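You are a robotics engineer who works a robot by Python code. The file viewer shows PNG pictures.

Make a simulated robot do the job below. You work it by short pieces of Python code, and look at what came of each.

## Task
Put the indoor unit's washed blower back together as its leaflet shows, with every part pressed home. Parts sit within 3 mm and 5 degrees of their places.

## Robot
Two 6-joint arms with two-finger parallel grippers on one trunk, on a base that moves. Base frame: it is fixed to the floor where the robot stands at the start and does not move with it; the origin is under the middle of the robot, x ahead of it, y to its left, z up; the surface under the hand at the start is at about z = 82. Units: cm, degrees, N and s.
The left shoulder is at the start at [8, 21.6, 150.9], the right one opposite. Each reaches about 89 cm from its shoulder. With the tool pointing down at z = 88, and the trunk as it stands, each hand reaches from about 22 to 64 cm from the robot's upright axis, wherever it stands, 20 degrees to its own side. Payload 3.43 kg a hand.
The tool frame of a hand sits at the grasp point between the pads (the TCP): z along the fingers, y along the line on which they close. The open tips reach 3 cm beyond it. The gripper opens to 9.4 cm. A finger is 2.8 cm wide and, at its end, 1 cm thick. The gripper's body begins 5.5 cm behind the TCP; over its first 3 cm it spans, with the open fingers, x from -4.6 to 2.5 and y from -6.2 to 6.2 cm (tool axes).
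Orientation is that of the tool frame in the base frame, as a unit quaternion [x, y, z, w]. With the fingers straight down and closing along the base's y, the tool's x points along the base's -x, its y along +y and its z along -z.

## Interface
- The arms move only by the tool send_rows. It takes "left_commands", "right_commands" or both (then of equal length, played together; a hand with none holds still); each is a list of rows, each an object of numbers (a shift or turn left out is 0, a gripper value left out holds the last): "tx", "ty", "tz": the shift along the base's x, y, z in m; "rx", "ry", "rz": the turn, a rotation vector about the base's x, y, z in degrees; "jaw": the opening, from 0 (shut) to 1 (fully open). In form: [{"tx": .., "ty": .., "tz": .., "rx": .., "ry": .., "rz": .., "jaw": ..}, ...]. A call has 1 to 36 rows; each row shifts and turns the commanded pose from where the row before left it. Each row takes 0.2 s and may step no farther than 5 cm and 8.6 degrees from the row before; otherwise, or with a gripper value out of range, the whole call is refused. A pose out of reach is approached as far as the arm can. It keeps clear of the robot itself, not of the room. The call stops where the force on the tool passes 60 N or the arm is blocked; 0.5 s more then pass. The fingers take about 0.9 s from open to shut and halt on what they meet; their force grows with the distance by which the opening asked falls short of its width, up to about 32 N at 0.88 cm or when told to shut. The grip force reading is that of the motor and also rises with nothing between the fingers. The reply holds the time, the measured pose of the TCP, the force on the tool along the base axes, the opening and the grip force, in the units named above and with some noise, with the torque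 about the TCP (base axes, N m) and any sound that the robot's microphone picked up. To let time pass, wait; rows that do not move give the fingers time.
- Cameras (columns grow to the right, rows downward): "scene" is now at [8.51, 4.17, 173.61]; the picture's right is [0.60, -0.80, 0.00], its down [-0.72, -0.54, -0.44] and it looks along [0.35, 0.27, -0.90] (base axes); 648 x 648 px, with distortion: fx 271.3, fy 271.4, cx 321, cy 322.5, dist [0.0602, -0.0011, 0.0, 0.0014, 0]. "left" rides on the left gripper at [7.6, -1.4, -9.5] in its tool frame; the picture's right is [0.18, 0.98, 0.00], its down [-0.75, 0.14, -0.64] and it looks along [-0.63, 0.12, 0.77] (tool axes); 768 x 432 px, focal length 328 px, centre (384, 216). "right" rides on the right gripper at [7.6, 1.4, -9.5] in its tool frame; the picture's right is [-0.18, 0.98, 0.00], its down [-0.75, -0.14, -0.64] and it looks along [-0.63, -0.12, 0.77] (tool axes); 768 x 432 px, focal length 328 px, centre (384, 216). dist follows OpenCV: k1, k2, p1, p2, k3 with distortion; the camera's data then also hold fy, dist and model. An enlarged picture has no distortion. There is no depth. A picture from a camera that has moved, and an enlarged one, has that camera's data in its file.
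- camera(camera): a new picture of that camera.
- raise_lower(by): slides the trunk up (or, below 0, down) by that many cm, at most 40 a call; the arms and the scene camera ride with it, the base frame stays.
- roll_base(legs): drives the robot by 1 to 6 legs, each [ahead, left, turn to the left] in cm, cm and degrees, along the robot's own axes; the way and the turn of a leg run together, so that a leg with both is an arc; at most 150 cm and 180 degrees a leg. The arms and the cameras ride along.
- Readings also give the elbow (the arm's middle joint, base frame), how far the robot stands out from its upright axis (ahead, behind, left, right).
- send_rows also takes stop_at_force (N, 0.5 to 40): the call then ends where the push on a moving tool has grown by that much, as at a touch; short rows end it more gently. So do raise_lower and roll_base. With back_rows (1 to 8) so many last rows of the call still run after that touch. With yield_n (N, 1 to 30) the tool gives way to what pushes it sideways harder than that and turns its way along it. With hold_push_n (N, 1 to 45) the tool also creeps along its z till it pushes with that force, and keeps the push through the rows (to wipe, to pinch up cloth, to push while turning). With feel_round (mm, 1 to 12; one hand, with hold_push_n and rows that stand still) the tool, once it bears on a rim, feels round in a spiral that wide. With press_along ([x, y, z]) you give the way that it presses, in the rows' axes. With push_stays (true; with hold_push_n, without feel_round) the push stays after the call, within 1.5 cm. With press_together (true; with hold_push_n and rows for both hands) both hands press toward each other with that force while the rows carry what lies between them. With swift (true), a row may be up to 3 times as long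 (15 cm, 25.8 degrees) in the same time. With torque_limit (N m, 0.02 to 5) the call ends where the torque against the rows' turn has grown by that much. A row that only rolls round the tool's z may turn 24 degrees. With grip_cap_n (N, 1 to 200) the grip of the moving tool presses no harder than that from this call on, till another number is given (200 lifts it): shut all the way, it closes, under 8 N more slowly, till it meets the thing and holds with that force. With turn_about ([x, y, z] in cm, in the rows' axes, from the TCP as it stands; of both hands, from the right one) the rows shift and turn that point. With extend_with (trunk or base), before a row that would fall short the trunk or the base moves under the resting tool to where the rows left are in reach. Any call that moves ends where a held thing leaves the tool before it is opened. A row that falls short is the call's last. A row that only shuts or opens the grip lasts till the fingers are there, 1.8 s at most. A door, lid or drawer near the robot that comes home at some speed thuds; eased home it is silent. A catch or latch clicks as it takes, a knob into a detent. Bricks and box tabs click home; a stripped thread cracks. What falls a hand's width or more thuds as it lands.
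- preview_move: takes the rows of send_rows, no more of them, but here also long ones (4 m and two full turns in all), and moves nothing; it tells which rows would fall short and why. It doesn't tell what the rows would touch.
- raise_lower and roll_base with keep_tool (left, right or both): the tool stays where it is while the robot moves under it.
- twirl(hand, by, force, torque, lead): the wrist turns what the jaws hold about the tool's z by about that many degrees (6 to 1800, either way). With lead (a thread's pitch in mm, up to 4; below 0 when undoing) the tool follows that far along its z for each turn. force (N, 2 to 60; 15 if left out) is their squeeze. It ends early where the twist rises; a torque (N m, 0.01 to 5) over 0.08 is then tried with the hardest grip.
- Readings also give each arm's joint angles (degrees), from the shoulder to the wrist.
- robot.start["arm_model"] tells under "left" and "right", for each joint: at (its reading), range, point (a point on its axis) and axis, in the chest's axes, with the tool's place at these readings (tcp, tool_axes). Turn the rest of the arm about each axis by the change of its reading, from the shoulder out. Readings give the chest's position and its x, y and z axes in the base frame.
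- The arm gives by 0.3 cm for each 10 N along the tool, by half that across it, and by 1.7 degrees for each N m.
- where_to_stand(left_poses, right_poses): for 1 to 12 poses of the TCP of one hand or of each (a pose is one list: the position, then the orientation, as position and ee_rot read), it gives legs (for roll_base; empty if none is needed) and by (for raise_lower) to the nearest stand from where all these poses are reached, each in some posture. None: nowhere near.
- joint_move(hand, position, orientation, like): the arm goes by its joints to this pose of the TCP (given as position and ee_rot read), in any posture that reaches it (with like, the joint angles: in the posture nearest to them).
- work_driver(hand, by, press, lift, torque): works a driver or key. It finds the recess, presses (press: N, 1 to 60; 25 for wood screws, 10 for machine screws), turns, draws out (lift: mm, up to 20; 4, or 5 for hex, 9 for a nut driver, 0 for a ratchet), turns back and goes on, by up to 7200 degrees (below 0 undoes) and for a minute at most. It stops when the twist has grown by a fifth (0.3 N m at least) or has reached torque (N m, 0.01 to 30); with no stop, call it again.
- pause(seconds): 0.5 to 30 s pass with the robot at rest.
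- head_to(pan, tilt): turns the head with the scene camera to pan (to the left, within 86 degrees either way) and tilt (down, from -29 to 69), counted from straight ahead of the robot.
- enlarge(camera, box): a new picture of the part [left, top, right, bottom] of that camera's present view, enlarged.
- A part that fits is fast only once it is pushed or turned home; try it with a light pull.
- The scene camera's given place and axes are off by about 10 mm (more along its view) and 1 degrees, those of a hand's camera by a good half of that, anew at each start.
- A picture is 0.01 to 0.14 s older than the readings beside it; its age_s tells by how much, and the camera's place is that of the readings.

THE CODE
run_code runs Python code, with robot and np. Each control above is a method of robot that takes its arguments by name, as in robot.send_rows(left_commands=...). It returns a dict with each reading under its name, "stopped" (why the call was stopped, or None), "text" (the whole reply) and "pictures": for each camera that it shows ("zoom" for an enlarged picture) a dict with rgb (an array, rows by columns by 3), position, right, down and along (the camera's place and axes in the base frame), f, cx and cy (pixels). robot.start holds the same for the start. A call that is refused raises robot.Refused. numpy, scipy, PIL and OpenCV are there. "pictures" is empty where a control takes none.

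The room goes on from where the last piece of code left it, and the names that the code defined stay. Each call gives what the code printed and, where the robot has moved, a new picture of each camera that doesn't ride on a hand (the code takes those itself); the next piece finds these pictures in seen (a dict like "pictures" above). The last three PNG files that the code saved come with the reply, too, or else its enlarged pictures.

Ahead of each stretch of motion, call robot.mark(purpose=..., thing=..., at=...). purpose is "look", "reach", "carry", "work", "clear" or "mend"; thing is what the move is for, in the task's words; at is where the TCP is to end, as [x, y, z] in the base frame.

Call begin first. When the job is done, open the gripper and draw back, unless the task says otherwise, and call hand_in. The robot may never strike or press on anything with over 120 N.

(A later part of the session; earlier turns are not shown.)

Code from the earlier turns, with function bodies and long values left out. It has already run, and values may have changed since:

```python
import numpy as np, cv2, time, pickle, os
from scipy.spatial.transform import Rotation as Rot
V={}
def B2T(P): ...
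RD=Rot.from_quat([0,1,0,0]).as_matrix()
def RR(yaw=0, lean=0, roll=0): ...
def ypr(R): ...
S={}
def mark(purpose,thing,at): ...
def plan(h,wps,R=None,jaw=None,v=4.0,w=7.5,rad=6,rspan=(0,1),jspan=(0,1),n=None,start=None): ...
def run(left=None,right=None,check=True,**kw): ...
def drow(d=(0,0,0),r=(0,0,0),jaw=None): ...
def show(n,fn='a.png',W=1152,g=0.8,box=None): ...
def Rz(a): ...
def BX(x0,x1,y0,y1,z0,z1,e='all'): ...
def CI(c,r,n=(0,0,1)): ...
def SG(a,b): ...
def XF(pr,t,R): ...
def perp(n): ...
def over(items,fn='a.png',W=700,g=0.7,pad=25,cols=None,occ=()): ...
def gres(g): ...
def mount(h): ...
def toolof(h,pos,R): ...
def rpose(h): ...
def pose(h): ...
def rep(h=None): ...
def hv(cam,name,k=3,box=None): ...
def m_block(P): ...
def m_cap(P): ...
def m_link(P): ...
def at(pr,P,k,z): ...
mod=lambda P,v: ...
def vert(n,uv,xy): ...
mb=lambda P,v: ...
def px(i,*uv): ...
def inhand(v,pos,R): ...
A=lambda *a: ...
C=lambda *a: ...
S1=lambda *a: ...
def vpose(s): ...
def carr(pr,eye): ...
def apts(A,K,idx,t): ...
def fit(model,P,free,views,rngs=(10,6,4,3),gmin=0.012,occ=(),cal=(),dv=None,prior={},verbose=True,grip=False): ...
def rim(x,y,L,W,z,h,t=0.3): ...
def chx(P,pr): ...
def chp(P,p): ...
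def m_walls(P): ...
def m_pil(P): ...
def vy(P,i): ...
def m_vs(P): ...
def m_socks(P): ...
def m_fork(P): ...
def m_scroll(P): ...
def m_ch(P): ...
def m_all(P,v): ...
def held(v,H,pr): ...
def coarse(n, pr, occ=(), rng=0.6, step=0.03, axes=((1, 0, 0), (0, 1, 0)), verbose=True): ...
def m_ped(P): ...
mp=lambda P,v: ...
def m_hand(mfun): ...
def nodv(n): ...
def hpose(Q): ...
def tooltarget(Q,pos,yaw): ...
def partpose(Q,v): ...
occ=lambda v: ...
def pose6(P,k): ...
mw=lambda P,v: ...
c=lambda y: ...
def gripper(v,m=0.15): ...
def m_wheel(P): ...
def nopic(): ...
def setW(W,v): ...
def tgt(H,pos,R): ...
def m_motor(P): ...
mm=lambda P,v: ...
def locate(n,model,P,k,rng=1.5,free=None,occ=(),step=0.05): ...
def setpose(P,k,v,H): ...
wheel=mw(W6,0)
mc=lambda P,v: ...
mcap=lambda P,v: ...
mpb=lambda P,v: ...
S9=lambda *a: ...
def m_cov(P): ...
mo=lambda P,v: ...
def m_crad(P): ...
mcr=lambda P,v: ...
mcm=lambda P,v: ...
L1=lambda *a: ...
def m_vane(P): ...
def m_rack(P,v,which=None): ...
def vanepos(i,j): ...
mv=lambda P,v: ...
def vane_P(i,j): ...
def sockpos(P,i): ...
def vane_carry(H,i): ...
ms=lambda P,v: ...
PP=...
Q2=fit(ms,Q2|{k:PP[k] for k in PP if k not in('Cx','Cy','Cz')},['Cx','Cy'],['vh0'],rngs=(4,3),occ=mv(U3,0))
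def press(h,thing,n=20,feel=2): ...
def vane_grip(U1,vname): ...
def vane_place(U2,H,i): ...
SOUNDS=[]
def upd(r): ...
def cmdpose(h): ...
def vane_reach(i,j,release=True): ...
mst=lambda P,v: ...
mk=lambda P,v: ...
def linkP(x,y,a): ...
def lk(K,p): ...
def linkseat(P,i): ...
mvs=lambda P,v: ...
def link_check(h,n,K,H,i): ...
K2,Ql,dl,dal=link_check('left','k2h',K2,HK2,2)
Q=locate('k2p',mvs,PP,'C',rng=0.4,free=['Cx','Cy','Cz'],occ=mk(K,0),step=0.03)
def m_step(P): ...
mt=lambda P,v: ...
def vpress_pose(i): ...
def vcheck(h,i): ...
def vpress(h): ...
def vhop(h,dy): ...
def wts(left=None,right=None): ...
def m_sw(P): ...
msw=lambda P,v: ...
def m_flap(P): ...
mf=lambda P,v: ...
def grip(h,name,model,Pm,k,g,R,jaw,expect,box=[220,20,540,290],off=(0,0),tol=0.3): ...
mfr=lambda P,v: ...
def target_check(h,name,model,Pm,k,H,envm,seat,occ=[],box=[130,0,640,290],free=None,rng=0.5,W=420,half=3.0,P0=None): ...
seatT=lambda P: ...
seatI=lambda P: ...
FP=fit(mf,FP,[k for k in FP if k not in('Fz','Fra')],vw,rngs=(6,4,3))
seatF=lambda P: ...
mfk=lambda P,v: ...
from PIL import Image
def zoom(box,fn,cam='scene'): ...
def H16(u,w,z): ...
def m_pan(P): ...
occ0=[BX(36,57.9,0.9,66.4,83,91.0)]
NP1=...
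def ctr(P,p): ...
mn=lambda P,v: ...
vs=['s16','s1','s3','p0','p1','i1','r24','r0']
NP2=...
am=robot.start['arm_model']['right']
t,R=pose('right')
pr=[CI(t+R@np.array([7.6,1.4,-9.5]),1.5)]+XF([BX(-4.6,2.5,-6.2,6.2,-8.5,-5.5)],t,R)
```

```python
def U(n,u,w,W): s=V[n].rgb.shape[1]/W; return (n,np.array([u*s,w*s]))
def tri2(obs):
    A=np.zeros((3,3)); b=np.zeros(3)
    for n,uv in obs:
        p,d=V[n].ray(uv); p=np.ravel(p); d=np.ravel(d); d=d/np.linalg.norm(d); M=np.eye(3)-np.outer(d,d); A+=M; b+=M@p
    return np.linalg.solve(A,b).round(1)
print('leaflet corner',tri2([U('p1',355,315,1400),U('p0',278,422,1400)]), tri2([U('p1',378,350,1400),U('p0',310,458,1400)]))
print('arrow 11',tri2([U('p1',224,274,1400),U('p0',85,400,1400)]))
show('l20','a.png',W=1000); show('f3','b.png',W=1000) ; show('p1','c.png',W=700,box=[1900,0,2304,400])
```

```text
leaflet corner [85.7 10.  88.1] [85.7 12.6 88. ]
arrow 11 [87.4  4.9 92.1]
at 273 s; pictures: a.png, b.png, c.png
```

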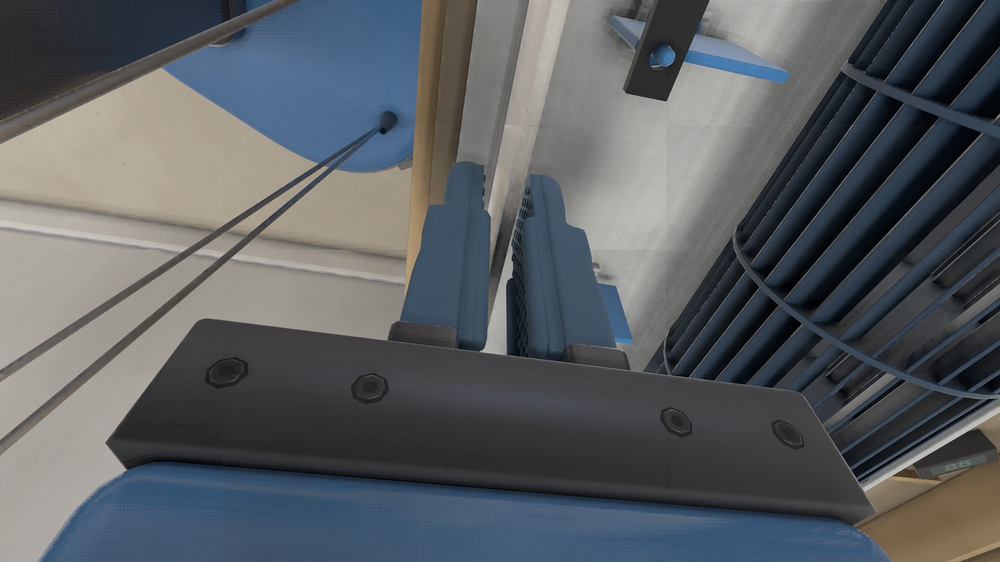

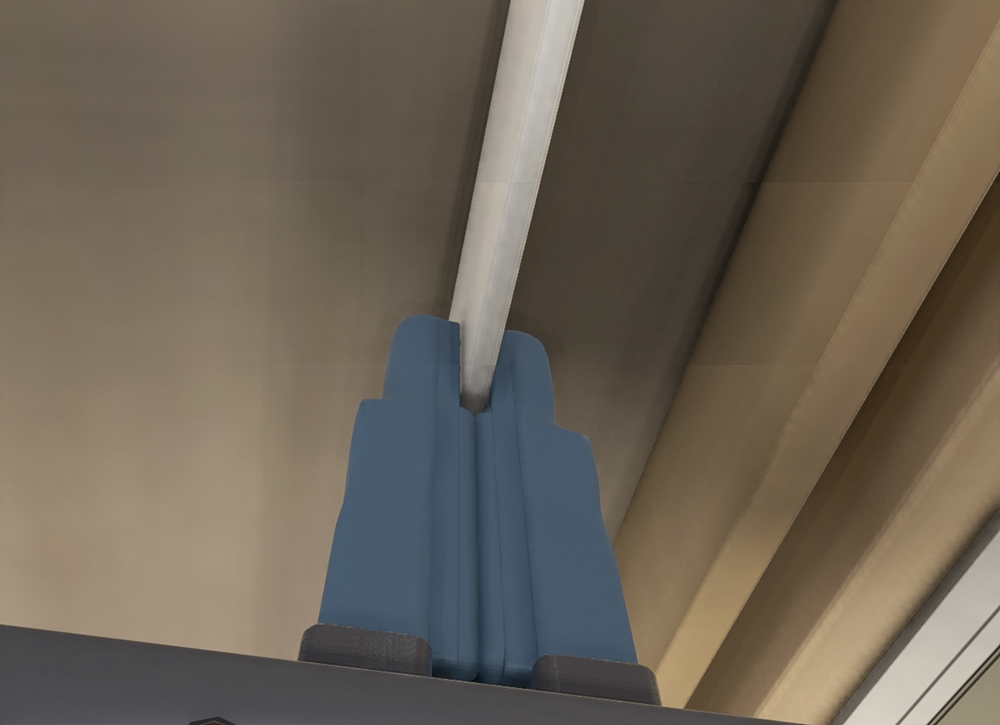

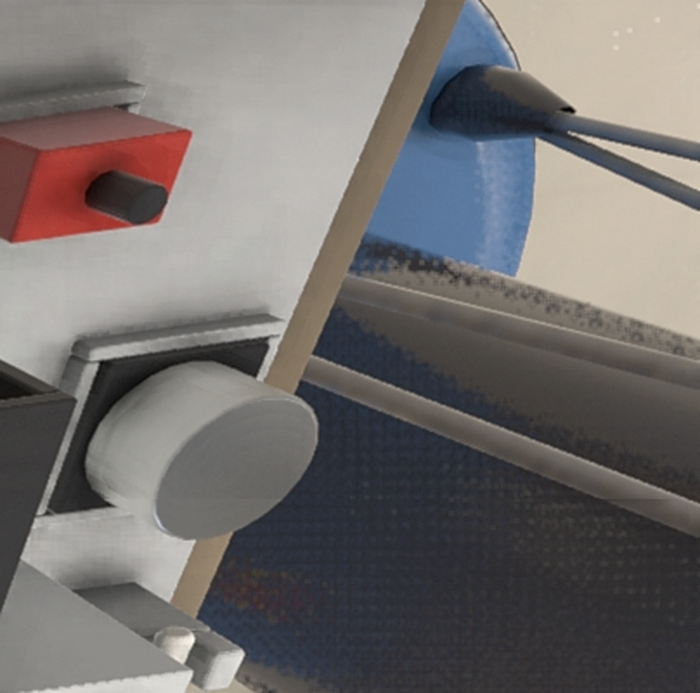

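```python
v=V['l20']; t0,R0=v.tool
def projL(p,t,R):  # project as if the left tool stood at t,R
    q=R.T@(np.array(p)-t); return (np.ravel(v.proj(t0+R0@q))*1000/v.rgb.shape[1]).round(0)
pin=chp(PP,(42.03,63.73,90.3)); print(pin)
for t,y in [((59,78,106),-90),((59,78,106),-100),((56,76,104.5),-100),((56,76,104.5),-90),((58,72,105),-110),((58,72,105),-120)]:
    print(t,y,[projL(pin+d,np.array(t),RR(y)) for d in ([0,0,0],[1.2,-2.2,2],[1.2,-2.2,6])])
nopic()
```

```text
[42.236 63.867 90.3  ]
(59, 78, 106) -90 [array([239., 245.]), array([249., 288.]), array([222., 328.])]
(59, 78, 106) -100 [array([282., 278.]), array([297., 317.]), array([276., 357.])]
(56, 76, 104.5) -100 [array([307., 271.]), array([323., 312.]), array([303., 356.])]
(56, 76, 104.5) -90 [array([269., 241.]), array([280., 287.]), array([254., 330.])]
(58, 72, 105) -110 [array([299., 251.]), array([319., 291.]), array([299., 333.])]
(58, 72, 105) -120 [array([336., 276.]), array([359., 311.]), array([344., 354.])]
at 273 s; pictures: n.png
```

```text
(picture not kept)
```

```python
print(ctr(NP2,(0,0,0)))
pl=rpose('left')[0]
g=ctr(NP2,(0,0,0)); 
mark('reach','drain pan',[g[0],g[1],86.7])
L=plan('left',[[pl[0]+0.04,pl[1],97.5],[46,52,100.5],[58,73,105]],RR(-105),1.3,rad=3,rspan=(0.35,1),n=15)
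Rr=plan('right',[[g[0],g[1],91.5]],RR(1.43),7.5,n=15)
n0=len(SOUNDS)
r=run(left=L,right=Rr)
hv('right','n1',3)
NQ=locate('n1',mn,NP2,'N',rng=0.6)
over([('n1',mn(NQ,None))],W=1200,g=1.1)
```

```text
[64.448  2.939 83.02 ]
left p [ 58.01  73.1  105.14] ypr [-104.73   -0.01    0.16] F [ 0.7 -0.5  0.7] M [-0.02  0.    0.01] w 1.32 gf 0.2
right p [64.52  2.97 91.39] ypr [ 1.22  0.22 -0.14] F [0.2 0.7 0. ] M [-0.02  0.01 -0.01] w 7.48 gf 0.0
t 276.4 stopped None []
n1 tool [64.6   2.84 91.25] [ 1.23  0.22 -0.15] tries 1
coarse n1 [ 0.1  -0.05  0.  ] peak/median 2.19
Nx=64.52 Ny=2.87 Na=181.49(0.03)
  n1:n1577 med1.00
at 276 s; pictures: scene, a.png
```

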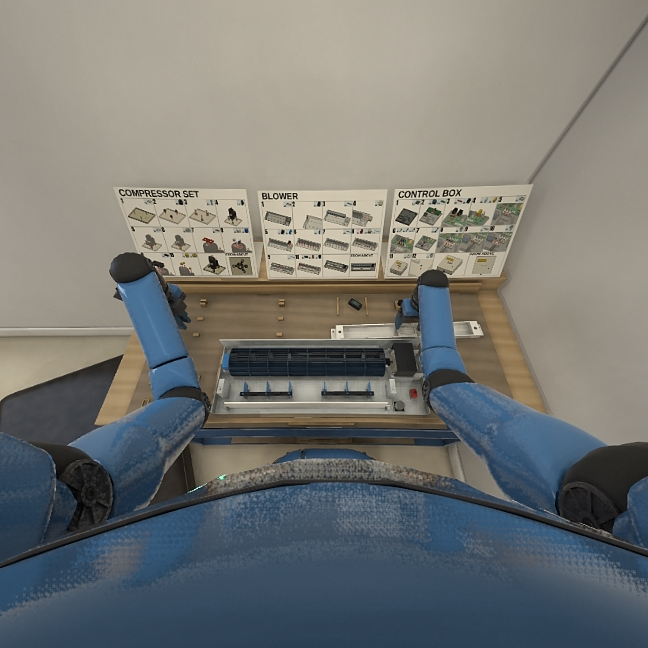

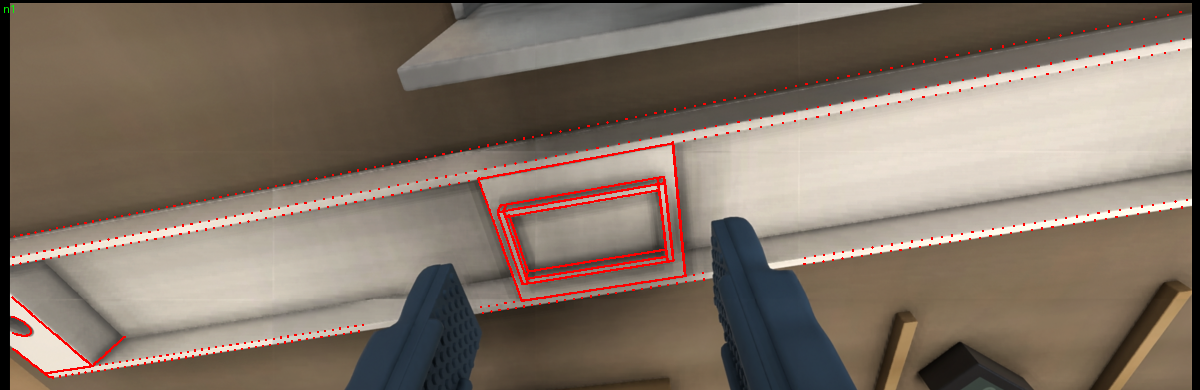

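```python
hv('scene','s18',6,[205,325,440,425])
show('s18','a.png',W=1410,g=0.9)
hv('left','l21',3); show('l21','b.png',W=1200)
Fs=dict(FP); s=seatF(PP); Fs.update(Fx=s[0],Fy=s[1],Fz=s[2],Fa=PP['Ca'])
over([('s18',mf(Fs,None),chp(PP,(38.03,y,86.5)),4) for y in (62,13.5)]+[('l21',mf(Fs,None),chp(PP,(38.03,62,86.5)),4)],fn='c.png',W=460,g=1.0)
```

```text
l21 tool [ 57.99  73.12 104.94] [-104.82   -0.03    0.2 ] tries 1
at 276 s; pictures: a.png, b.png, c.png
```

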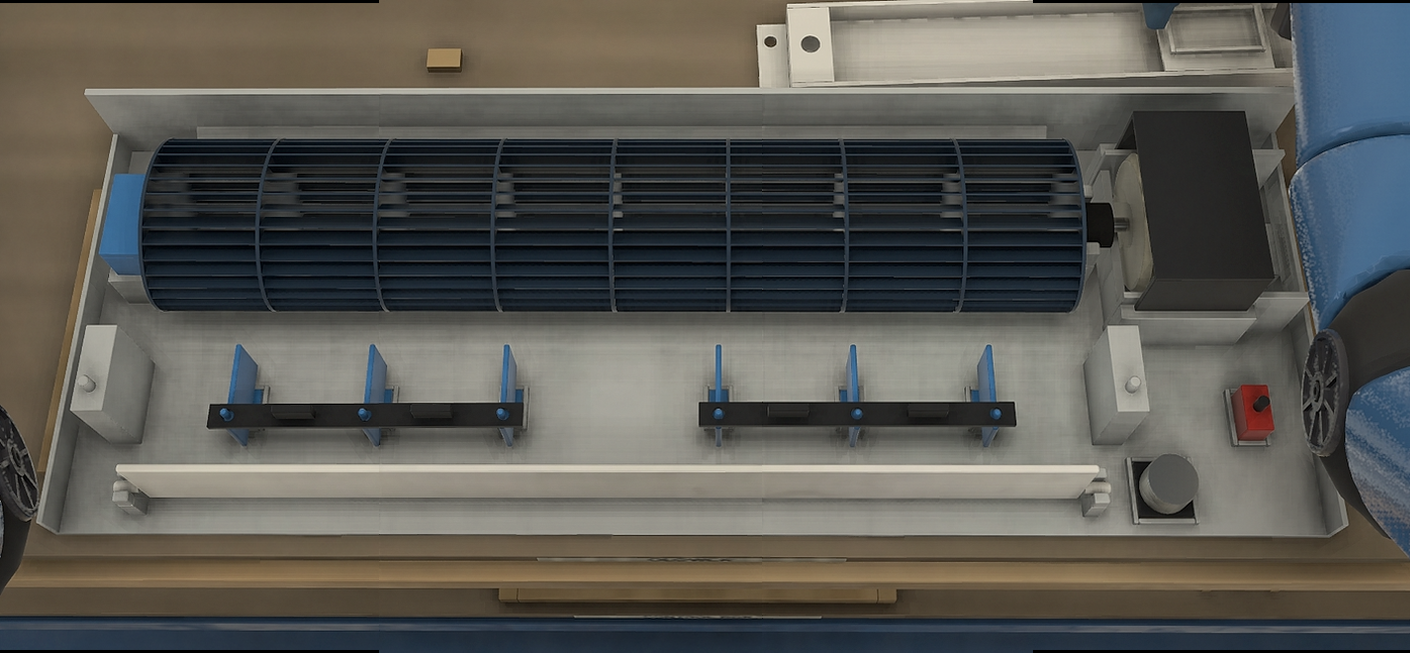

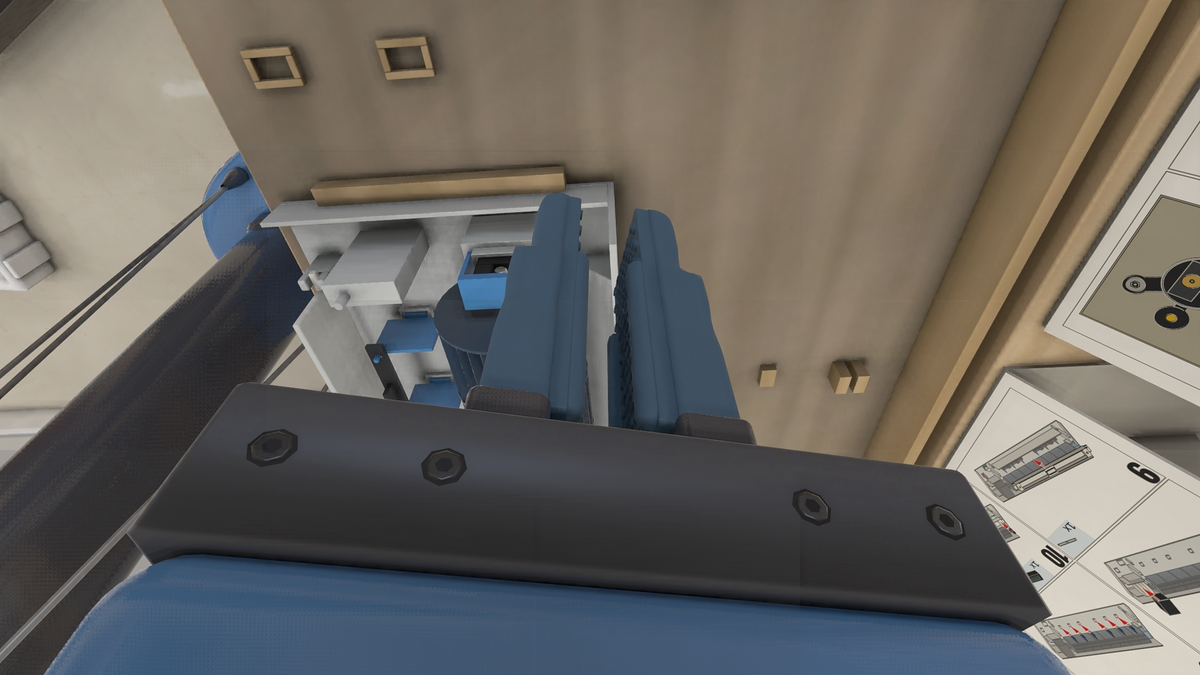

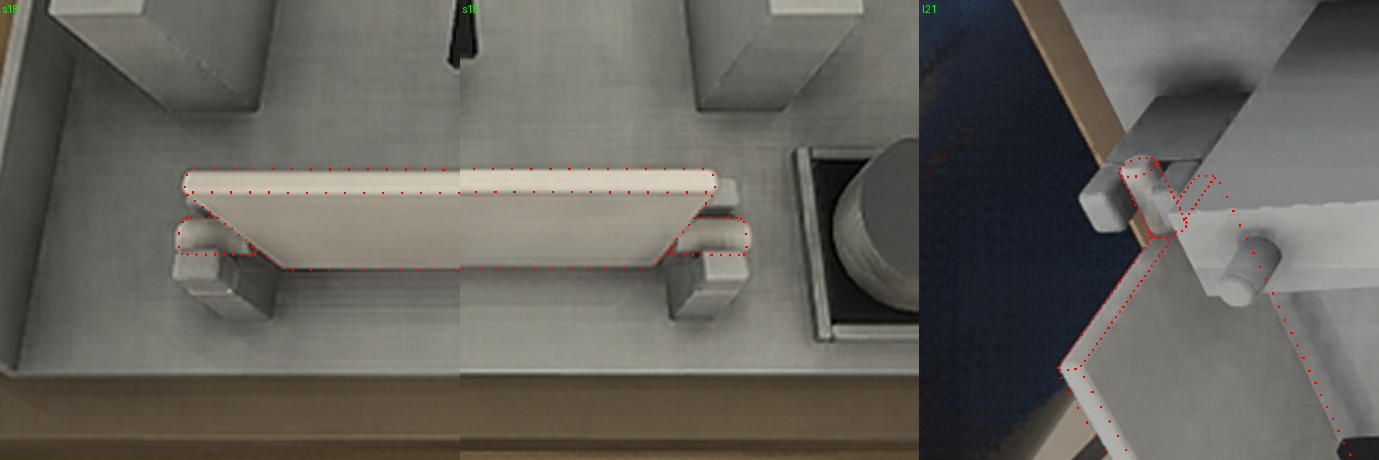

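```python
p=rpose('right')[0]; v=V['n1']
d=np.array([NQ['Nx'],NQ['Ny']])-v.tool[0][:2]; print(d, pose('right')[0])
g=np.array([64.47,2.96,86.85])
mark('reach','drain pan',g)
NQ,HN=grip('right','n2',mn,NQ,'N',[g],RR(1.45),7.5,6.3,box=[0,0,768,300])
print(S['right_width'])
```

```text
[-0.082  0.026] [64.605  2.842 91.253]
right p [64.47  3.08 87.06] ypr [ 1.8  -0.37 -0.19] F [-0.  -0.7 -1.2] M [-0.01 -0.01 -0.01] w 7.48 gf 0.1
t 277.7 stopped None []
n2 tool [64.45  3.15 86.86] [ 1.73 -0.42 -0.08] tries 1
coarse n2 [-0.1  0.2  0. ] peak/median 2.52
Nx=64.45 Ny=3.08 Na=181.45(0.03)
  n2:n1530 med0.77
part in tool [-0.02 -0.07  3.84]
right p [64.43  3.1  87.05] ypr [ 1.8  -0.3   0.38] F [-0.9 -0.   0.2] M [-0.02 -0.01 -0.02] w 6.32 gf 31.7
t 278.9 stopped None []
n2 tool [64.35  3.13 86.83] [ 1.74 -0.42  0.38] tries 1
coarse n2 [-0.13  0.08  0.  ] peak/median 1.83
Nx=64.31 Ny=3.16 Na=181.49(0.03)
  n2:n1400 med0.82
in hand [0.01 0.   3.81] [179.75   0.42   0.38]
6.32
at 279 s; pictures: scene, a.png
```

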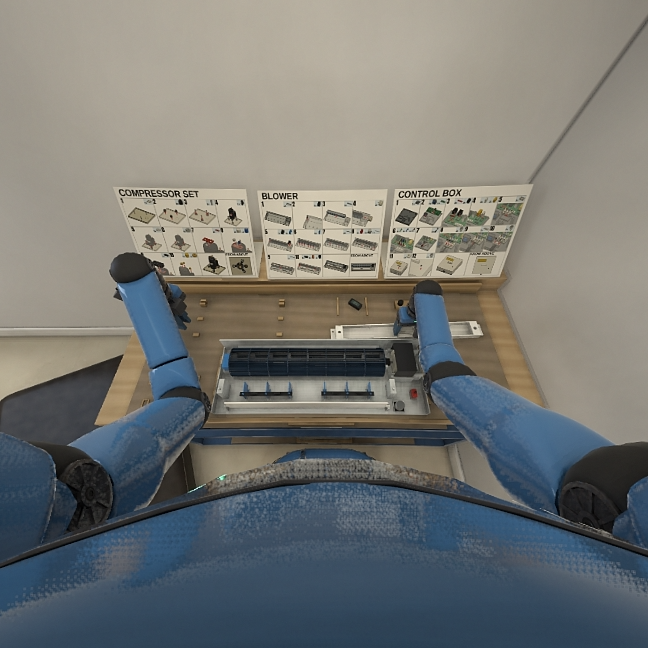

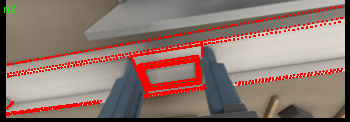

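```python
seatN=lambda P: chp(P,(P['nx']+1.22,(P['qyL']+P['qyR'])/2,P['qz']))
sN=seatN(PP); print(sN)
tN,RN=tgt(HN,sN+[0,0,2.2],Rz(PP['Ca']) if True else None); print(tN, ypr(RN))
p0,R0=pose('right')
wps=[[p0[0],p0[1],100.2],[57,16,101],[55,28,101],[tN[0],tN[1],100.3],[tN[0],tN[1],97.5]]
rows=plan('right',wps,RR(179.7),None,rad=4,rspan=(0.22,0.9),n=36)
def sim(h,rows):
    p,R=pose(h); out=[]
    for r in rows:
        p=p+B2T(np.array([r.get('tx',0),r.get('ty',0),r.get('tz',0)]))*100
        rv=B2T(np.array([r.get('rx',0),r.get('ry',0),r.get('rz',0)])); R=Rot.from_rotvec(rv,degrees=True).as_matrix()@R; out.append((p,R))
    return out
for p,R in sim('right',rows):
    e=[p+R@(HN[0]+HN[1]@np.array([0,s*27,0])) for s in (-1,1)]
    print(p.round(1),np.round(ypr(R),0),e[0].round(0),e[1].round(0))
print(max(np.linalg.norm([r['rx'],r['ry'],r['rz']]) for r in rows))
nopic()
```

```text
[43.259 37.844 89.975]
[43.219 37.874 95.981] [179.816  -0.417   0.381]
[64.3  3.1 87.2] [ 2. -0.  0.] [64. 30. 83.] [ 65. -24.  83.]
[64.3  3.1 88.2] [ 2. -0.  0.] [64. 30. 84.] [ 65. -24.  84.]
[64.3  3.1 89.6] [ 2. -0.  0.] [64. 30. 86.] [ 65. -24.  86.]
[64.3  3.1 91.2] [ 2. -0.  0.] [64. 30. 87.] [ 65. -24.  87.]
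[64.3  3.1 92.8] [ 2. -0.  0.] [64. 30. 89.] [ 65. -24.  89.]
[64.3  3.1 94.3] [ 2. -0.  0.] [64. 30. 91.] [ 65. -24.  91.]
[64.3  3.1 95.9] [ 2. -0.  0.] [64. 30. 92.] [ 65. -24.  92.]
[64.3  3.2 97.4] [ 2. -0.  0.] [64. 30. 94.] [ 65. -24.  94.]
[64.   3.7 98.9] [ 2. -0.  0.] [63. 31. 95.] [ 65. -23.  95.]
[63.4  4.7 99.9] [ 9. -0.  0.] [59. 31. 96.] [ 67. -22.  96.]
[ 62.7   6.  100.3] [16. -0.  0.] [55. 32. 97.] [ 70. -20.  97.]
[ 61.9   7.4 100.5] [24. -0.  0.] [51. 32. 97.] [ 73. -17.  97.]
[ 61.1   8.7 100.5] [31. -0.  0.] [47. 32. 97.] [ 75. -14.  97.]
[ 60.4  10.1 100.6] [38. -0.  0.] [44. 31. 97.] [ 77. -11.  97.]
[ 59.6  11.4 100.7] [46. -0.  0.] [40. 30. 97.] [79. -8. 97.]
[ 58.8  12.8 100.8] [53. -0.  0.] [37. 29. 97.] [80. -4. 97.]
[ 58.1  14.2 100.9] [60. -0.  0.] [35. 28. 97.] [81.  1. 97.]
[ 57.5  15.6 100.9] [68. -0.  0.] [33. 26. 97.] [82.  5. 97.]
[ 57.   17.1 101. ] [75. -0.  0.] [31. 24. 97.] [83. 10. 97.]
[ 56.6  18.6 101. ] [82. -0.  0.] [30. 22. 97.] [83. 15. 97.]
[ 56.3  20.1 101. ] [90. -0.  0.] [29. 20. 97.] [83. 20. 97.]
[ 56.1  21.7 101. ] [97.  0.  0.] [29. 18. 97.] [83. 25. 97.]
[ 55.8  23.2 101. ] [104.   0.   0.] [30. 17. 97.] [82. 30. 97.]
[ 55.5  24.8 101. ] [112.   0.   0.] [30. 15. 97.] [81. 35. 97.]
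[ 55.1  26.3 101. ] [119.   0.   0.] [31. 13. 97.] [79. 39. 97.]
[ 54.4  27.7 101. ] [126.   0.   0.] [33. 12. 97.] [76. 44. 97.]
[ 53.5  29.  100.9] [134.   0.   0.] [34. 10. 97.] [73. 48. 97.]
[ 52.5  30.1 100.8] [141.   0.   0.] [35.  9. 97.] [69. 51. 97.]
[ 51.3  31.1 100.8] [149.   0.   0.] [37.  8. 97.] [65. 54. 97.]
[ 50.1  32.1 100.7] [156.   0.   0.] [39.  8. 97.] [61. 57. 97.]
[ 48.9  33.1 100.6] [163.   0.   0.] [41.  7. 97.] [57. 59. 97.]
[ 47.7  34.1 100.6] [171.   0.   0.] [43.  7. 97.] [52. 61. 97.]
[ 46.5  35.1 100.5] [178.   0.   0.] [45.  8. 97.] [48. 62. 97.]
[ 45.3  36.1 100.3] [180.  -0.   0.] [45.  9. 96.] [46. 63. 97.]
[44.2 37.1 99.8] [180.  -0.   0.] [44. 10. 96.] [44. 64. 96.]
[43.4 37.7 98.8] [180.  -0.   0.] [43. 11. 95.] [44. 65. 95.]
[43.2 37.9 97.9] [180.  -0.   0.] [43. 11. 94.] [44. 65. 94.]
[43.2 37.9 97.5] [180.  -0.   0.] [43. 11. 94.] [43. 65. 94.]
7.351215938568089
at 279 s; pictures: n.png
```

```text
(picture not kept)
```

```python
wps=[[p0[0],p0[1],100.2],[57,16,101],[55,28,101],[tN[0],tN[1],100.3],[tN[0],tN[1],96.1]]
rows=plan('right',wps,RN,None,rad=4,rspan=(0.22,0.89),n=34)
print(len(rows),max(np.linalg.norm([r['rx'],r['ry'],r['rz']]) for r in rows))
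mark('carry','drain pan',[tN[0],tN[1],93.8])
r=run(right=rows)
hv('scene','s19',6,[205,325,440,425])
hv('right','n3',3,[0,0,768,300]); hv('left','l22',4,[130,100,340,260])
Q=setpose(NQ,'N',V['n3'],HN)
over([('s19',mn(Q,None))],W=1400,g=0.9)
over([('n3',mn(Q,None))],W=1200,g=1.0,fn='b.png')
show('l22','c.png',W=800)
```

```text
38 7.465758169692912
Traceback (most recent call last):
  File "code142", line 5, in <module>
    r=run(right=rows)
Refused: the rows must be a list of 1 to 36 entries
at 279 s; pictures: none, as the robot has not moved
```

```python
rows=plan('right',wps,RN,None,rad=4,w=8.2,rspan=(0.21,0.9))
print(len(rows),max(np.linalg.norm([r['rx'],r['ry'],r['rz']]) for r in rows))
ss=sim('right',rows); E=np.array([[p+R@(HN[0]+HN[1]@np.array([0,s*27,0])) for s in (-1,1)] for p,R in ss])
print(E[:,:,0].min(),E[:,:,0].max()); print([(round(ypr(R)[0]),round(e[0][2],1)) for (p,R),e in zip(ss,E)])
assert len(rows)<=36
mark('carry','drain pan',[tN[0],tN[1],93.8])
r=run(right=rows)
hv('scene','s19',6,[205,325,440,425])
hv('right','n3',3,[0,0,768,300]); hv('left','l22',4,[130,100,340,260])
Q=setpose(NQ,'N',V['n3'],HN)
over([('s19',mn(Q,None))],W=1400,g=0.9)
over([('n3',mn(Q,None))],W=1200,g=1.0,fn='b.png')
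show('l22','c.png',W=800)
```

```text
34 8.166999810287807
29.142051650864666 83.28548924867515
[(2, np.float64(83.5)), (2, np.float64(84.6)), (2, np.float64(86.3)), (2, np.float64(88.0)), (2, np.float64(89.8)), (2, np.float64(91.6)), (2, np.float64(93.4)), (3, np.float64(95.1)), (11, np.float64(96.2)), (19, np.float64(96.6)), (28, np.float64(96.7)), (36, np.float64(96.8)), (44, np.float64(96.9)), (52, np.float64(97.0)), (60, np.float64(97.1)), (68, np.float64(97.1)), (77, np.float64(97.2)), (85, np.float64(97.2)), (93, np.float64(97.2)), (101, np.float64(97.2)), (109, np.float64(97.2)), (117, np.float64(97.2)), (126, np.float64(97.1)), (134, np.float64(97.1)), (142, np.float64(97.0)), (150, np.float64(96.9)), (158, np.float64(96.8)), (166, np.float64(96.8)), (175, np.float64(96.7)), (180, np.float64(96.4)), (180, np.float64(95.3)), (180, np.float64(93.8)), (180, np.float64(92.8)), (180, np.float64(92.3))]
right p [43.31 37.86 96.29] ypr [179.96  -0.32   0.26] F [-0.4  0.1 -1.4] M [ 0.02 -0.04  0.01] w 6.32 gf 32.2
t 286.3 stopped None []
n3 tool [43.3  37.89 96.14] [179.95  -0.4    0.29] tries 1
l22 tool [ 58.    73.13 104.91] [-104.81   -0.02    0.19] tries 1
pred [43.34 37.86 92.33] [-0.31  0.01  0.09]
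at 286 s; pictures: scene, a.png, b.png, c.png
```

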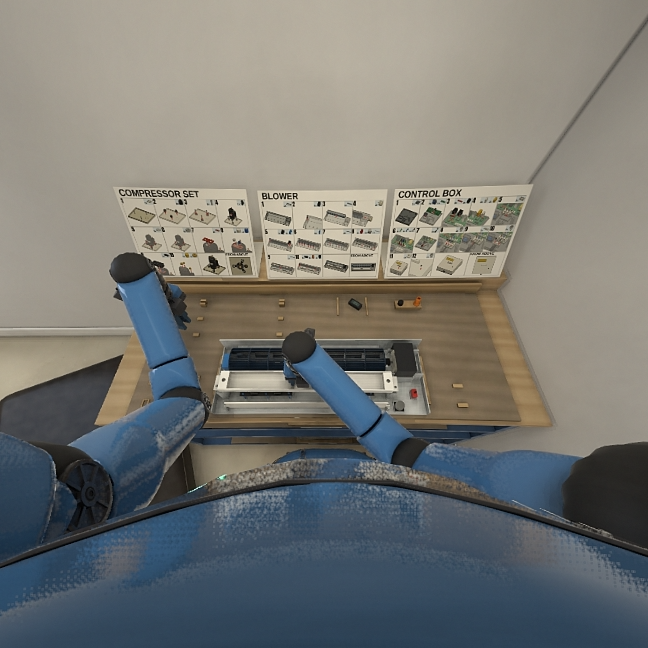

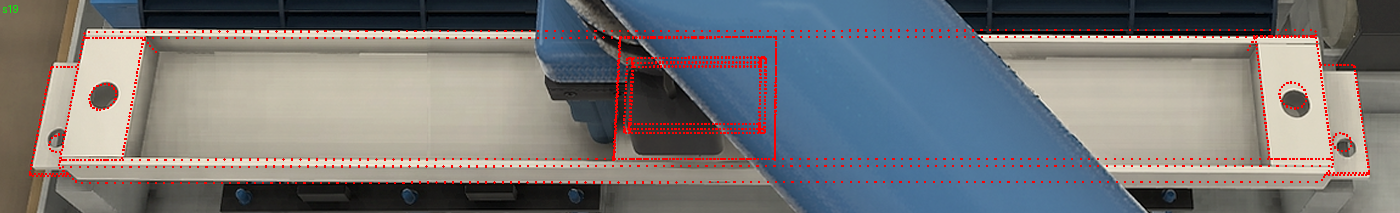

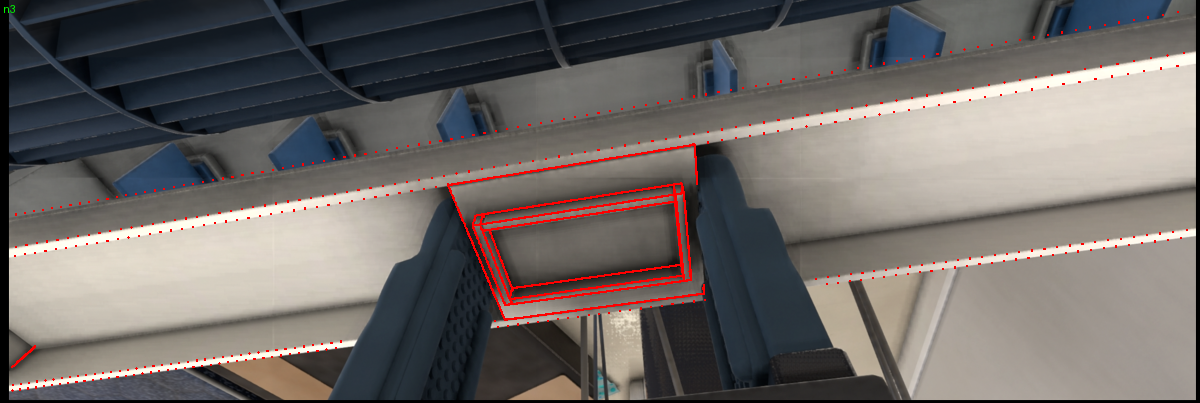

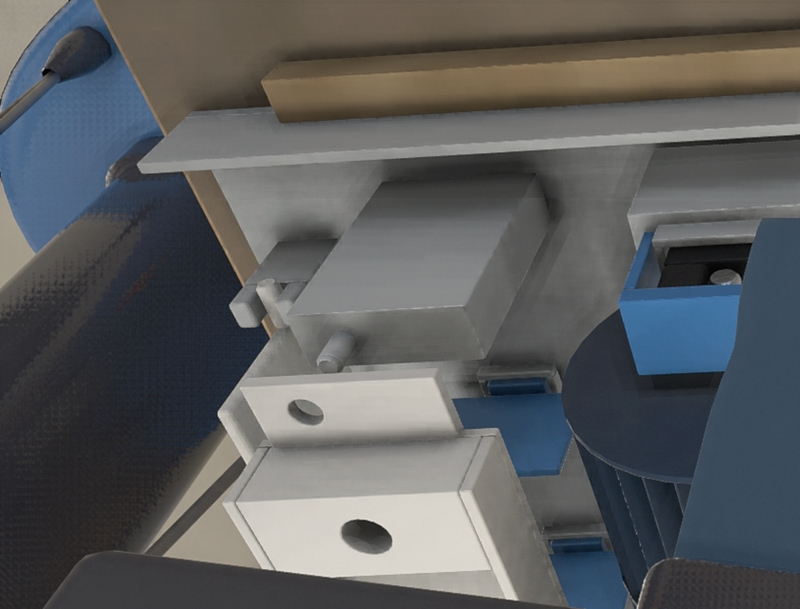

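```python
Q1=dict(Q); Q1['Na']-=0.5
Q1=fit(mn,Q1,['Nx','Ny','Na'],['s19'],rngs=(8,5,3,2))
# chassis in the same pictures
Es=fit(m_ch,PP,['Cx','Cy','Ca'],['s19'],rngs=(4,3,2),occ=mn(Q1,None)+wheel)
Es0=fit(m_ch,PP,['Cx','Cy','Ca'],['s18'],rngs=(4,3,2),occ=wheel)
Q2=fit(mn,Q1,['Nx','Ny','Nz','Na','Nra','Npa'],['s19','l22','n3'],rngs=(8,5,3,2))
El=fit(m_ch,PP,['Cx','Cy'],['l22'],rngs=(6,4,3,2),occ=mn(Q2,None)+wheel)
Ql=fit(mn,Q2,['Nx','Ny'],['l22'],rngs=(6,4,3,2))
Qr=fit(mn,Q2,['Nx','Ny','Nz','Na','Nra','Npa'],['n3'],rngs=(6,4,3,2))
def holes(Qn,E):
    for s,qy in ((1,'qyL'),(-1,'qyR')):
        h=ctr(Qn,(Qn['Nsx'],s*26.0,0)); pn=chp(E,(E['nx'],E[qy],E['qz'])); print('  end',s,'to go',(pn-h).round(2))
print('scene'); holes(Q1,Es); print('scene w/ all-view pan'); holes(Q2,Es); print('left cam'); holes(Ql,El)
over([('s19',mn(Q1,None)+m_ch(Es,None),ctr(Q1,(0,s*25,0)),4) for s in (1,-1)]+[('l22',mn(Ql,None)+m_ch(El,None),ctr(Q1,(0,25.5,0)),4)],W=460,g=1.0,occ=wheel)
```

```text
Nx=43.29 Ny=37.84 Na=-0.78(0.05)
  s19:n1056 med0.38
Traceback (most recent call last):
  File "code144", line 4, in <module>
    Es=fit(m_ch,PP,['Cx','Cy','Ca'],['s19'],rngs=(4,3,2),occ=mn(Q1,None)+wheel)
TypeError: m_ch() takes 1 positional argument but 2 were given
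at 286 s; pictures: none, as the robot has not moved
```

```python
mch=lambda P,v: chx(P,m_pil(P)+m_fork(P)) if False else None
a=m_ch(PP); print(len(a)); print(a[0]); b=mfr(PP,V['s19']); print(len(b), b[0])
nopic()
```

```text
(P, pr)
63
('box', array([51.454, 63.648, 85.21 ]), array([2.59 , 1.446, 1.77 ]), array([[ 1.   ,  0.008,  0.   ],
       [-0.008,  1.   ,  0.   ],
       [ 0.   ,  0.   ,  1.   ]]), 'all')
21 ('box', array([38.198,  7.804, 83.71 ]), array([1.678, 0.116, 0.269]), array([[ 1.   ,  0.008,  0.   ],
       [-0.008,  1.   ,  0.   ],
       [ 0.   ,  0.   ,  1.   ]]), 'all')
at 286 s; pictures: n.png
```

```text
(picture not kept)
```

```python
mch=lambda P,v: m_ch(P)
flapS=mf(Fs,None)
Es=fit(mch,PP,['Cx','Cy','Ca'],['s19'],rngs=(4,3,2),occ=mn(Q1,None)+wheel+flapS)
Es0=fit(mch,PP,['Cx','Cy','Ca'],['s18'],rngs=(4,3,2),occ=wheel+flapS)
Es1=fit(mfr,PP,['Cx','Cy','Ca'],['s18'],rngs=(4,3,2),occ=wheel+flapS)
Q2=fit(mn,Q1,['Nx','Ny','Nz','Na','Nra','Npa'],['s19','l22','n3'],rngs=(8,5,3,2))
El=fit(mfr,PP,['Cx','Cy'],['l22'],rngs=(6,4,3,2),occ=mn(Q2,None)+wheel+flapS)
Ql=fit(mn,Q2,['Nx','Ny'],['l22'],rngs=(6,4,3,2))
Qr=fit(mn,Q2,['Nx','Ny','Nz','Na','Nra','Npa'],['n3'],rngs=(6,4,3,2))
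def holes(Qn,E):
    for s,qy in ((1,'qyL'),(-1,'qyR')):
        h=ctr(Qn,(Qn['Nsx'],s*26.0,0)); pn=chp(E,(E['nx'],E[qy],E['qz'])); print('  end',s,'to go',(pn-h).round(2))
print('scene'); holes(Q1,Es); print('scene w/ all-view pan'); holes(Q2,Es); print('left cam'); holes(Ql,El)
over([('s19',mn(Q1,None)+m_ch(Es),ctr(Q1,(0,s*25,0)),4) for s in (1,-1)]+[('l22',mn(Ql,None)+mfr(El,None),ctr(Q1,(0,25.5,0)),4)],W=460,g=1.0,occ=wheel)
```

```text
Cx=-0.01 Cy=0.09 Ca=-0.45(0.03)
  s19:n1829 med0.25
Cx=-0.01 Cy=0.09 Ca=-0.44
  s18:n2487 med0.25
Cx=-0.01 Cy=0.09 Ca=-0.42(0.03)
  s18:n1339 med0.21
Nx=43.28 Ny=37.87 Nz=92.29 Na=-0.76 Nra=-0.02(0.04) Npa=0.05(0.15)
  s19:n1059 med0.33 l22:n345 med0.57 n3:n1066 med0.73
Cx=0.02 Cy=0.15
  l22:n694 med0.40
Nx=43.29 Ny=37.88
  l22:n336 med0.52
Nx=43.27 Ny=37.90 Nz=92.27 Na=-0.85(0.05) Nra=0.64(0.09) Npa=-0.08(0.18)
  n3:n1230 med0.57
scene
  end 1 to go [-0.17  0.   -2.4 ]
  end -1 to go [ 0.14 -0.04 -2.32]
scene w/ all-view pan
  end 1 to go [-0.14 -0.03 -2.31]
  end -1 to go [ 0.13 -0.07 -2.33]
left cam
  end 1 to go [-0.12  0.03 -2.31]
  end -1 to go [ 0.17 -0.01 -2.33]
at 286 s; pictures: a.png
```

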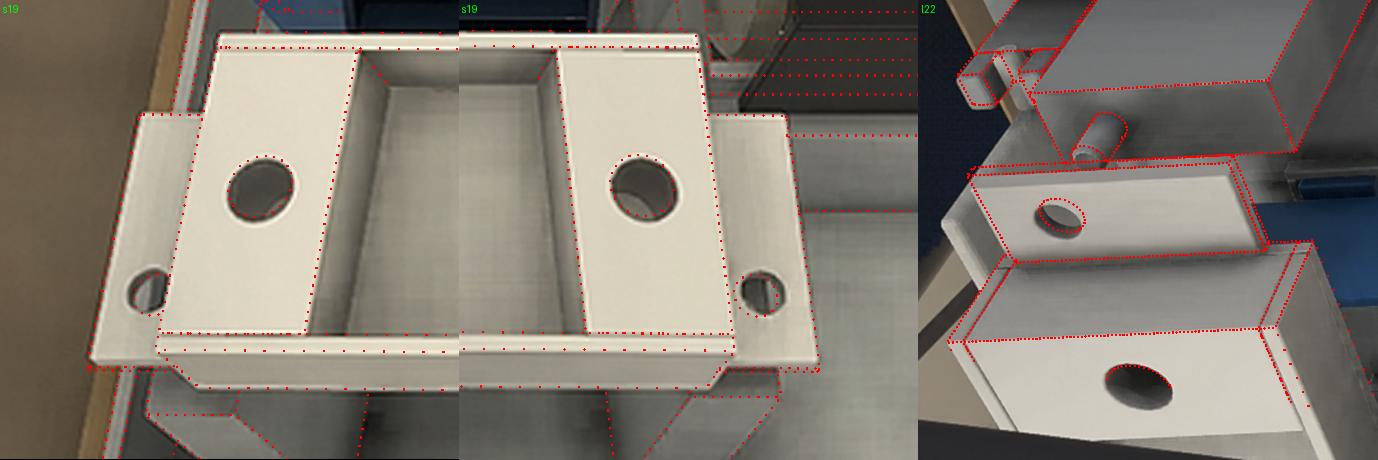

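```python
r=run(right=[drow((0,-0.02,-0.7),(0,0,0.33)),drow((0,0,-0.45))],check=False)
hv('scene','s20',6,[205,325,440,425]); hv('left','l23',4,[130,100,340,260])
Q3=dict(Q2,Nz=Q2['Nz']-1.15,Na=Q2['Na']+0.33,NtT=0.35)
Q3=fit(mn,Q3,['Nx','Ny','Nz','Na','Nra','Npa','NtT'],['s20','l23'],rngs=(6,4,3,2))
Es=fit(mch,PP,['Cx','Cy','Ca'],['s20'],rngs=(4,3,2),occ=mn(Q3,None)+wheel+flapS)
El=fit(mfr,PP,['Cx','Cy'],['l23'],rngs=(6,4,3,2),occ=mn(Q3,None)+wheel+flapS)
Qs=fit(mn,Q3,['Nx','Ny','Na'],['s20'],rngs=(4,3,2)); Ql=fit(mn,Q3,['Nx','Ny'],['l23'],rngs=(4,3,2))
print('scene'); holes(Qs,Es); print('left cam'); holes(Ql,El)
over([('s20',mn(Qs,None)+m_ch(Es),ctr(Q3,(0,s*25,0)),4) for s in (1,-1)]+[('l23',mn(Ql,None)+mfr(El,None),ctr(Q3,(0,25.5,0)),4)],W=460,g=1.0,occ=wheel)
```

```text
right p [43.31 37.74 95.19] ypr [-179.82   -0.2     0.36] F [-0.   0.3 -2.3] M [-0.01  0.   -0.03] w 6.32 gf 31.8
t 287.0 stopped None []
l23 tool [ 57.99  73.12 104.92] [-104.81   -0.02    0.2 ] tries 1
Nx=43.25 Ny=37.83 Nz=91.27(0.06) Na=-0.11(0.06) Nra=-0.25(0.13) Npa=0.40(0.27) NtT=0.27(0.03)
  s20:n1060 med0.31 l23:n386 med0.30
Cx=-0.02 Cy=0.09 Ca=-0.44(0.03)
  s20:n1812 med0.24
Cx=0.00 Cy=0.14
  l23:n647 med0.45
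Nx=43.26 Ny=37.82 Na=-0.06(0.05)
  s20:n1063 med0.34
Nx=43.25 Ny=37.83
  l23:n388 med0.31
scene
  end 1 to go [ 0.18  0.04 -1.18]
  end -1 to go [-0.17 -0.   -1.41]
left cam
  end 1 to go [ 0.19  0.08 -1.18]
  end -1 to go [-0.1   0.04 -1.41]
at 287 s; pictures: scene, a.png
```

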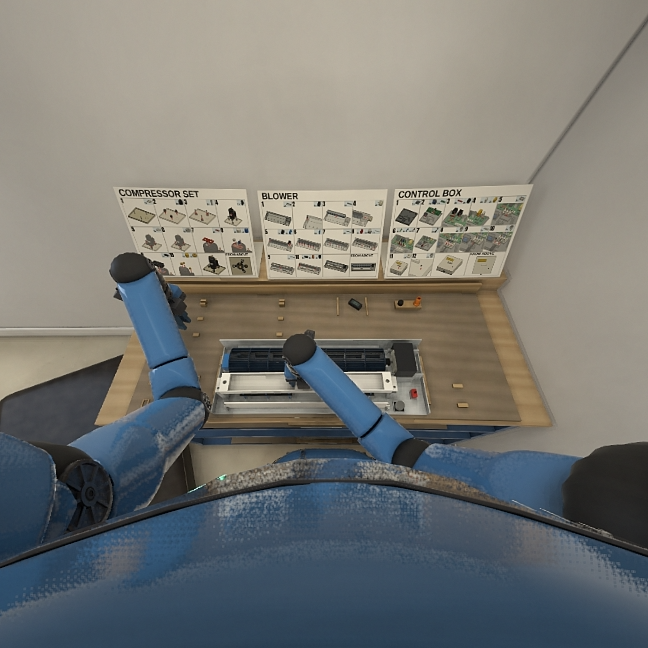

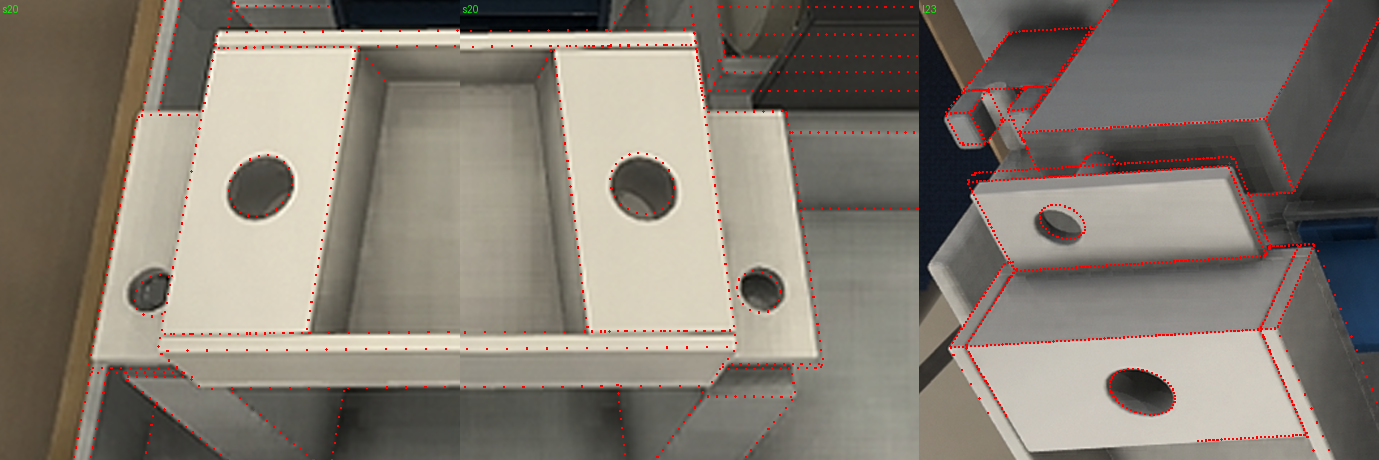

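```python
hv('right','n4',3,[0,0,768,300])
Qr=fit(mn,Q3,['Nx','Ny','Na'],['n4'],rngs=(6,4,3,2))
for n,q in (('n4',Qr),('n3',fit(mn,Q2,['Nx','Ny','Na'],['n3'],rngs=(6,4,3,2))),('n2',NQ)):
    H=inhand(V[n],*pose6(q,'N')); print(n,H[0].round(2),Rot.from_matrix(RD@H[1]).as_euler('ZYX',degrees=True).round(2))
hv('scene','s21',6,[205,325,440,425]); Qs=fit(mn,Q3,['Nx','Ny','Na'],['s21'],rngs=(4,3,2))
a=V['n3'].rgb.astype(float); b=V['n4'].rgb.astype(float)
im=np.dstack([a.mean(2),b.mean(2),b.mean(2)]).clip(0,255).astype(np.uint8); Image.fromarray(im).resize((1400,int(1400*im.shape[0]/im.shape[1]))).save('a.png')
```

```text
n4 tool [43.33 37.81 95.13] [-179.68   -0.23    0.35] tries 1
Nx=43.28 Ny=37.80 Na=0.03(0.03)
  n4:n1238 med0.61
Nx=43.28 Ny=37.87 Na=-0.84(0.03)
  n3:n1057 med0.77
n4 [-0.07 -0.01  3.87] [179.71   0.63   0.1 ]
n3 [-0.05 -0.01  3.85] [179.22   0.46   0.26]
n2 [0.01 0.   3.81] [179.75   0.42   0.38]
Nx=43.26 Ny=37.82 Na=-0.06(0.05)
  s21:n1055 med0.34
at 287 s; pictures: a.png
```

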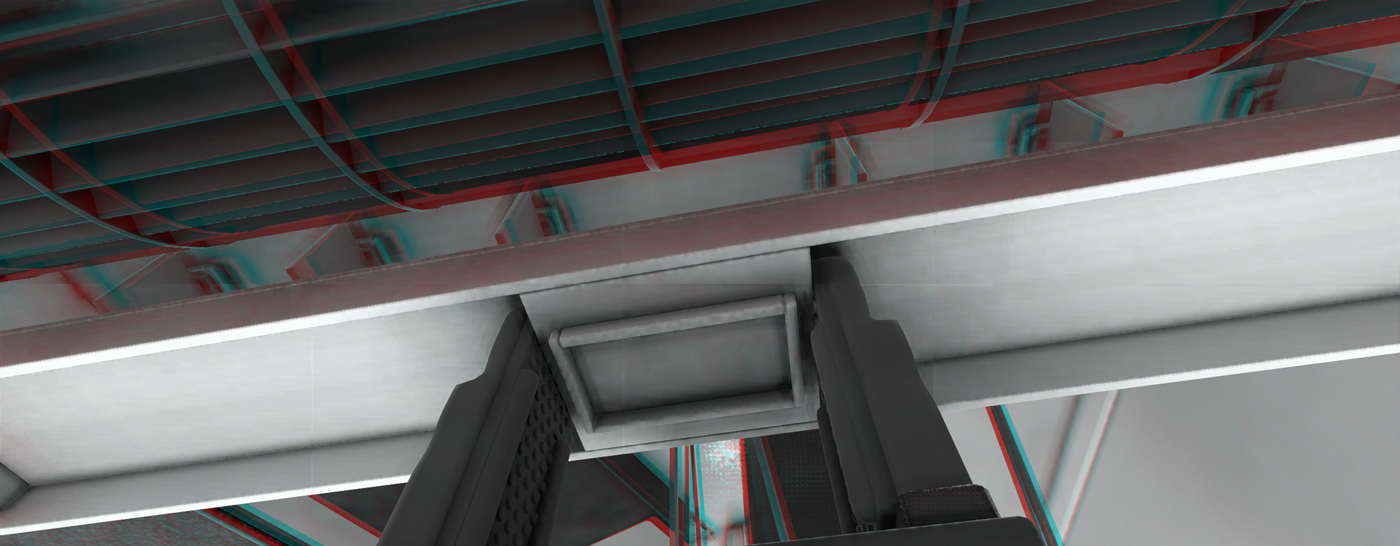

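```python
r=run(right=[drow((0,0.03,-0.1),(0,0,-0.3)),drow((0,0,-0.3)),drow((0,0,-0.4)),drow((0,0,-0.4))],stop_at_force=5,check=False)
hv('scene','s22',6,[205,325,440,425]); hv('left','l24',4,[130,100,340,260])
Q4=dict(Q3,Nz=Q3['Nz']-(95.19-rpose('right')[0][2]),Na=-0.4)
Q4=fit(mn,Q4,['Nx','Ny','Nz','Na','Nra'],['s22','l24'],rngs=(6,4,3,2))
print('all'); holes(Q4,Es)
over([('s22',[SG((0,0,0),(0,0,1))],ctr(Q4,(0,s*25,0)),3.5) for s in (1,-1)]+[('l24',mn(Q4,None),ctr(Q4,(0,25.5,0)),3.5)],W=460,g=1.0,occ=wheel)
```

```text
right p [43.25 37.8  93.91] ypr [179.73  -0.43   0.38] F [ 0.9  0.6 -2.3] M [-0.07 -0.27 -0.02] w 6.32 gf 31.8
t 288.1 stopped None ['heard: snap']
l24 tool [ 57.98  73.11 104.93] [-104.81   -0.03    0.21] tries 1
Nx=43.17 Ny=37.83 Nz=90.10(0.06) Na=-0.55(0.05) Nra=-0.23(0.13)
  s22:n1035 med0.38 l24:n460 med0.42
all
  end 1 to go [ 0.05  0.02 -0.03]
  end -1 to go [ 0.15 -0.02 -0.23]
at 288 s; pictures: scene, a.png
```

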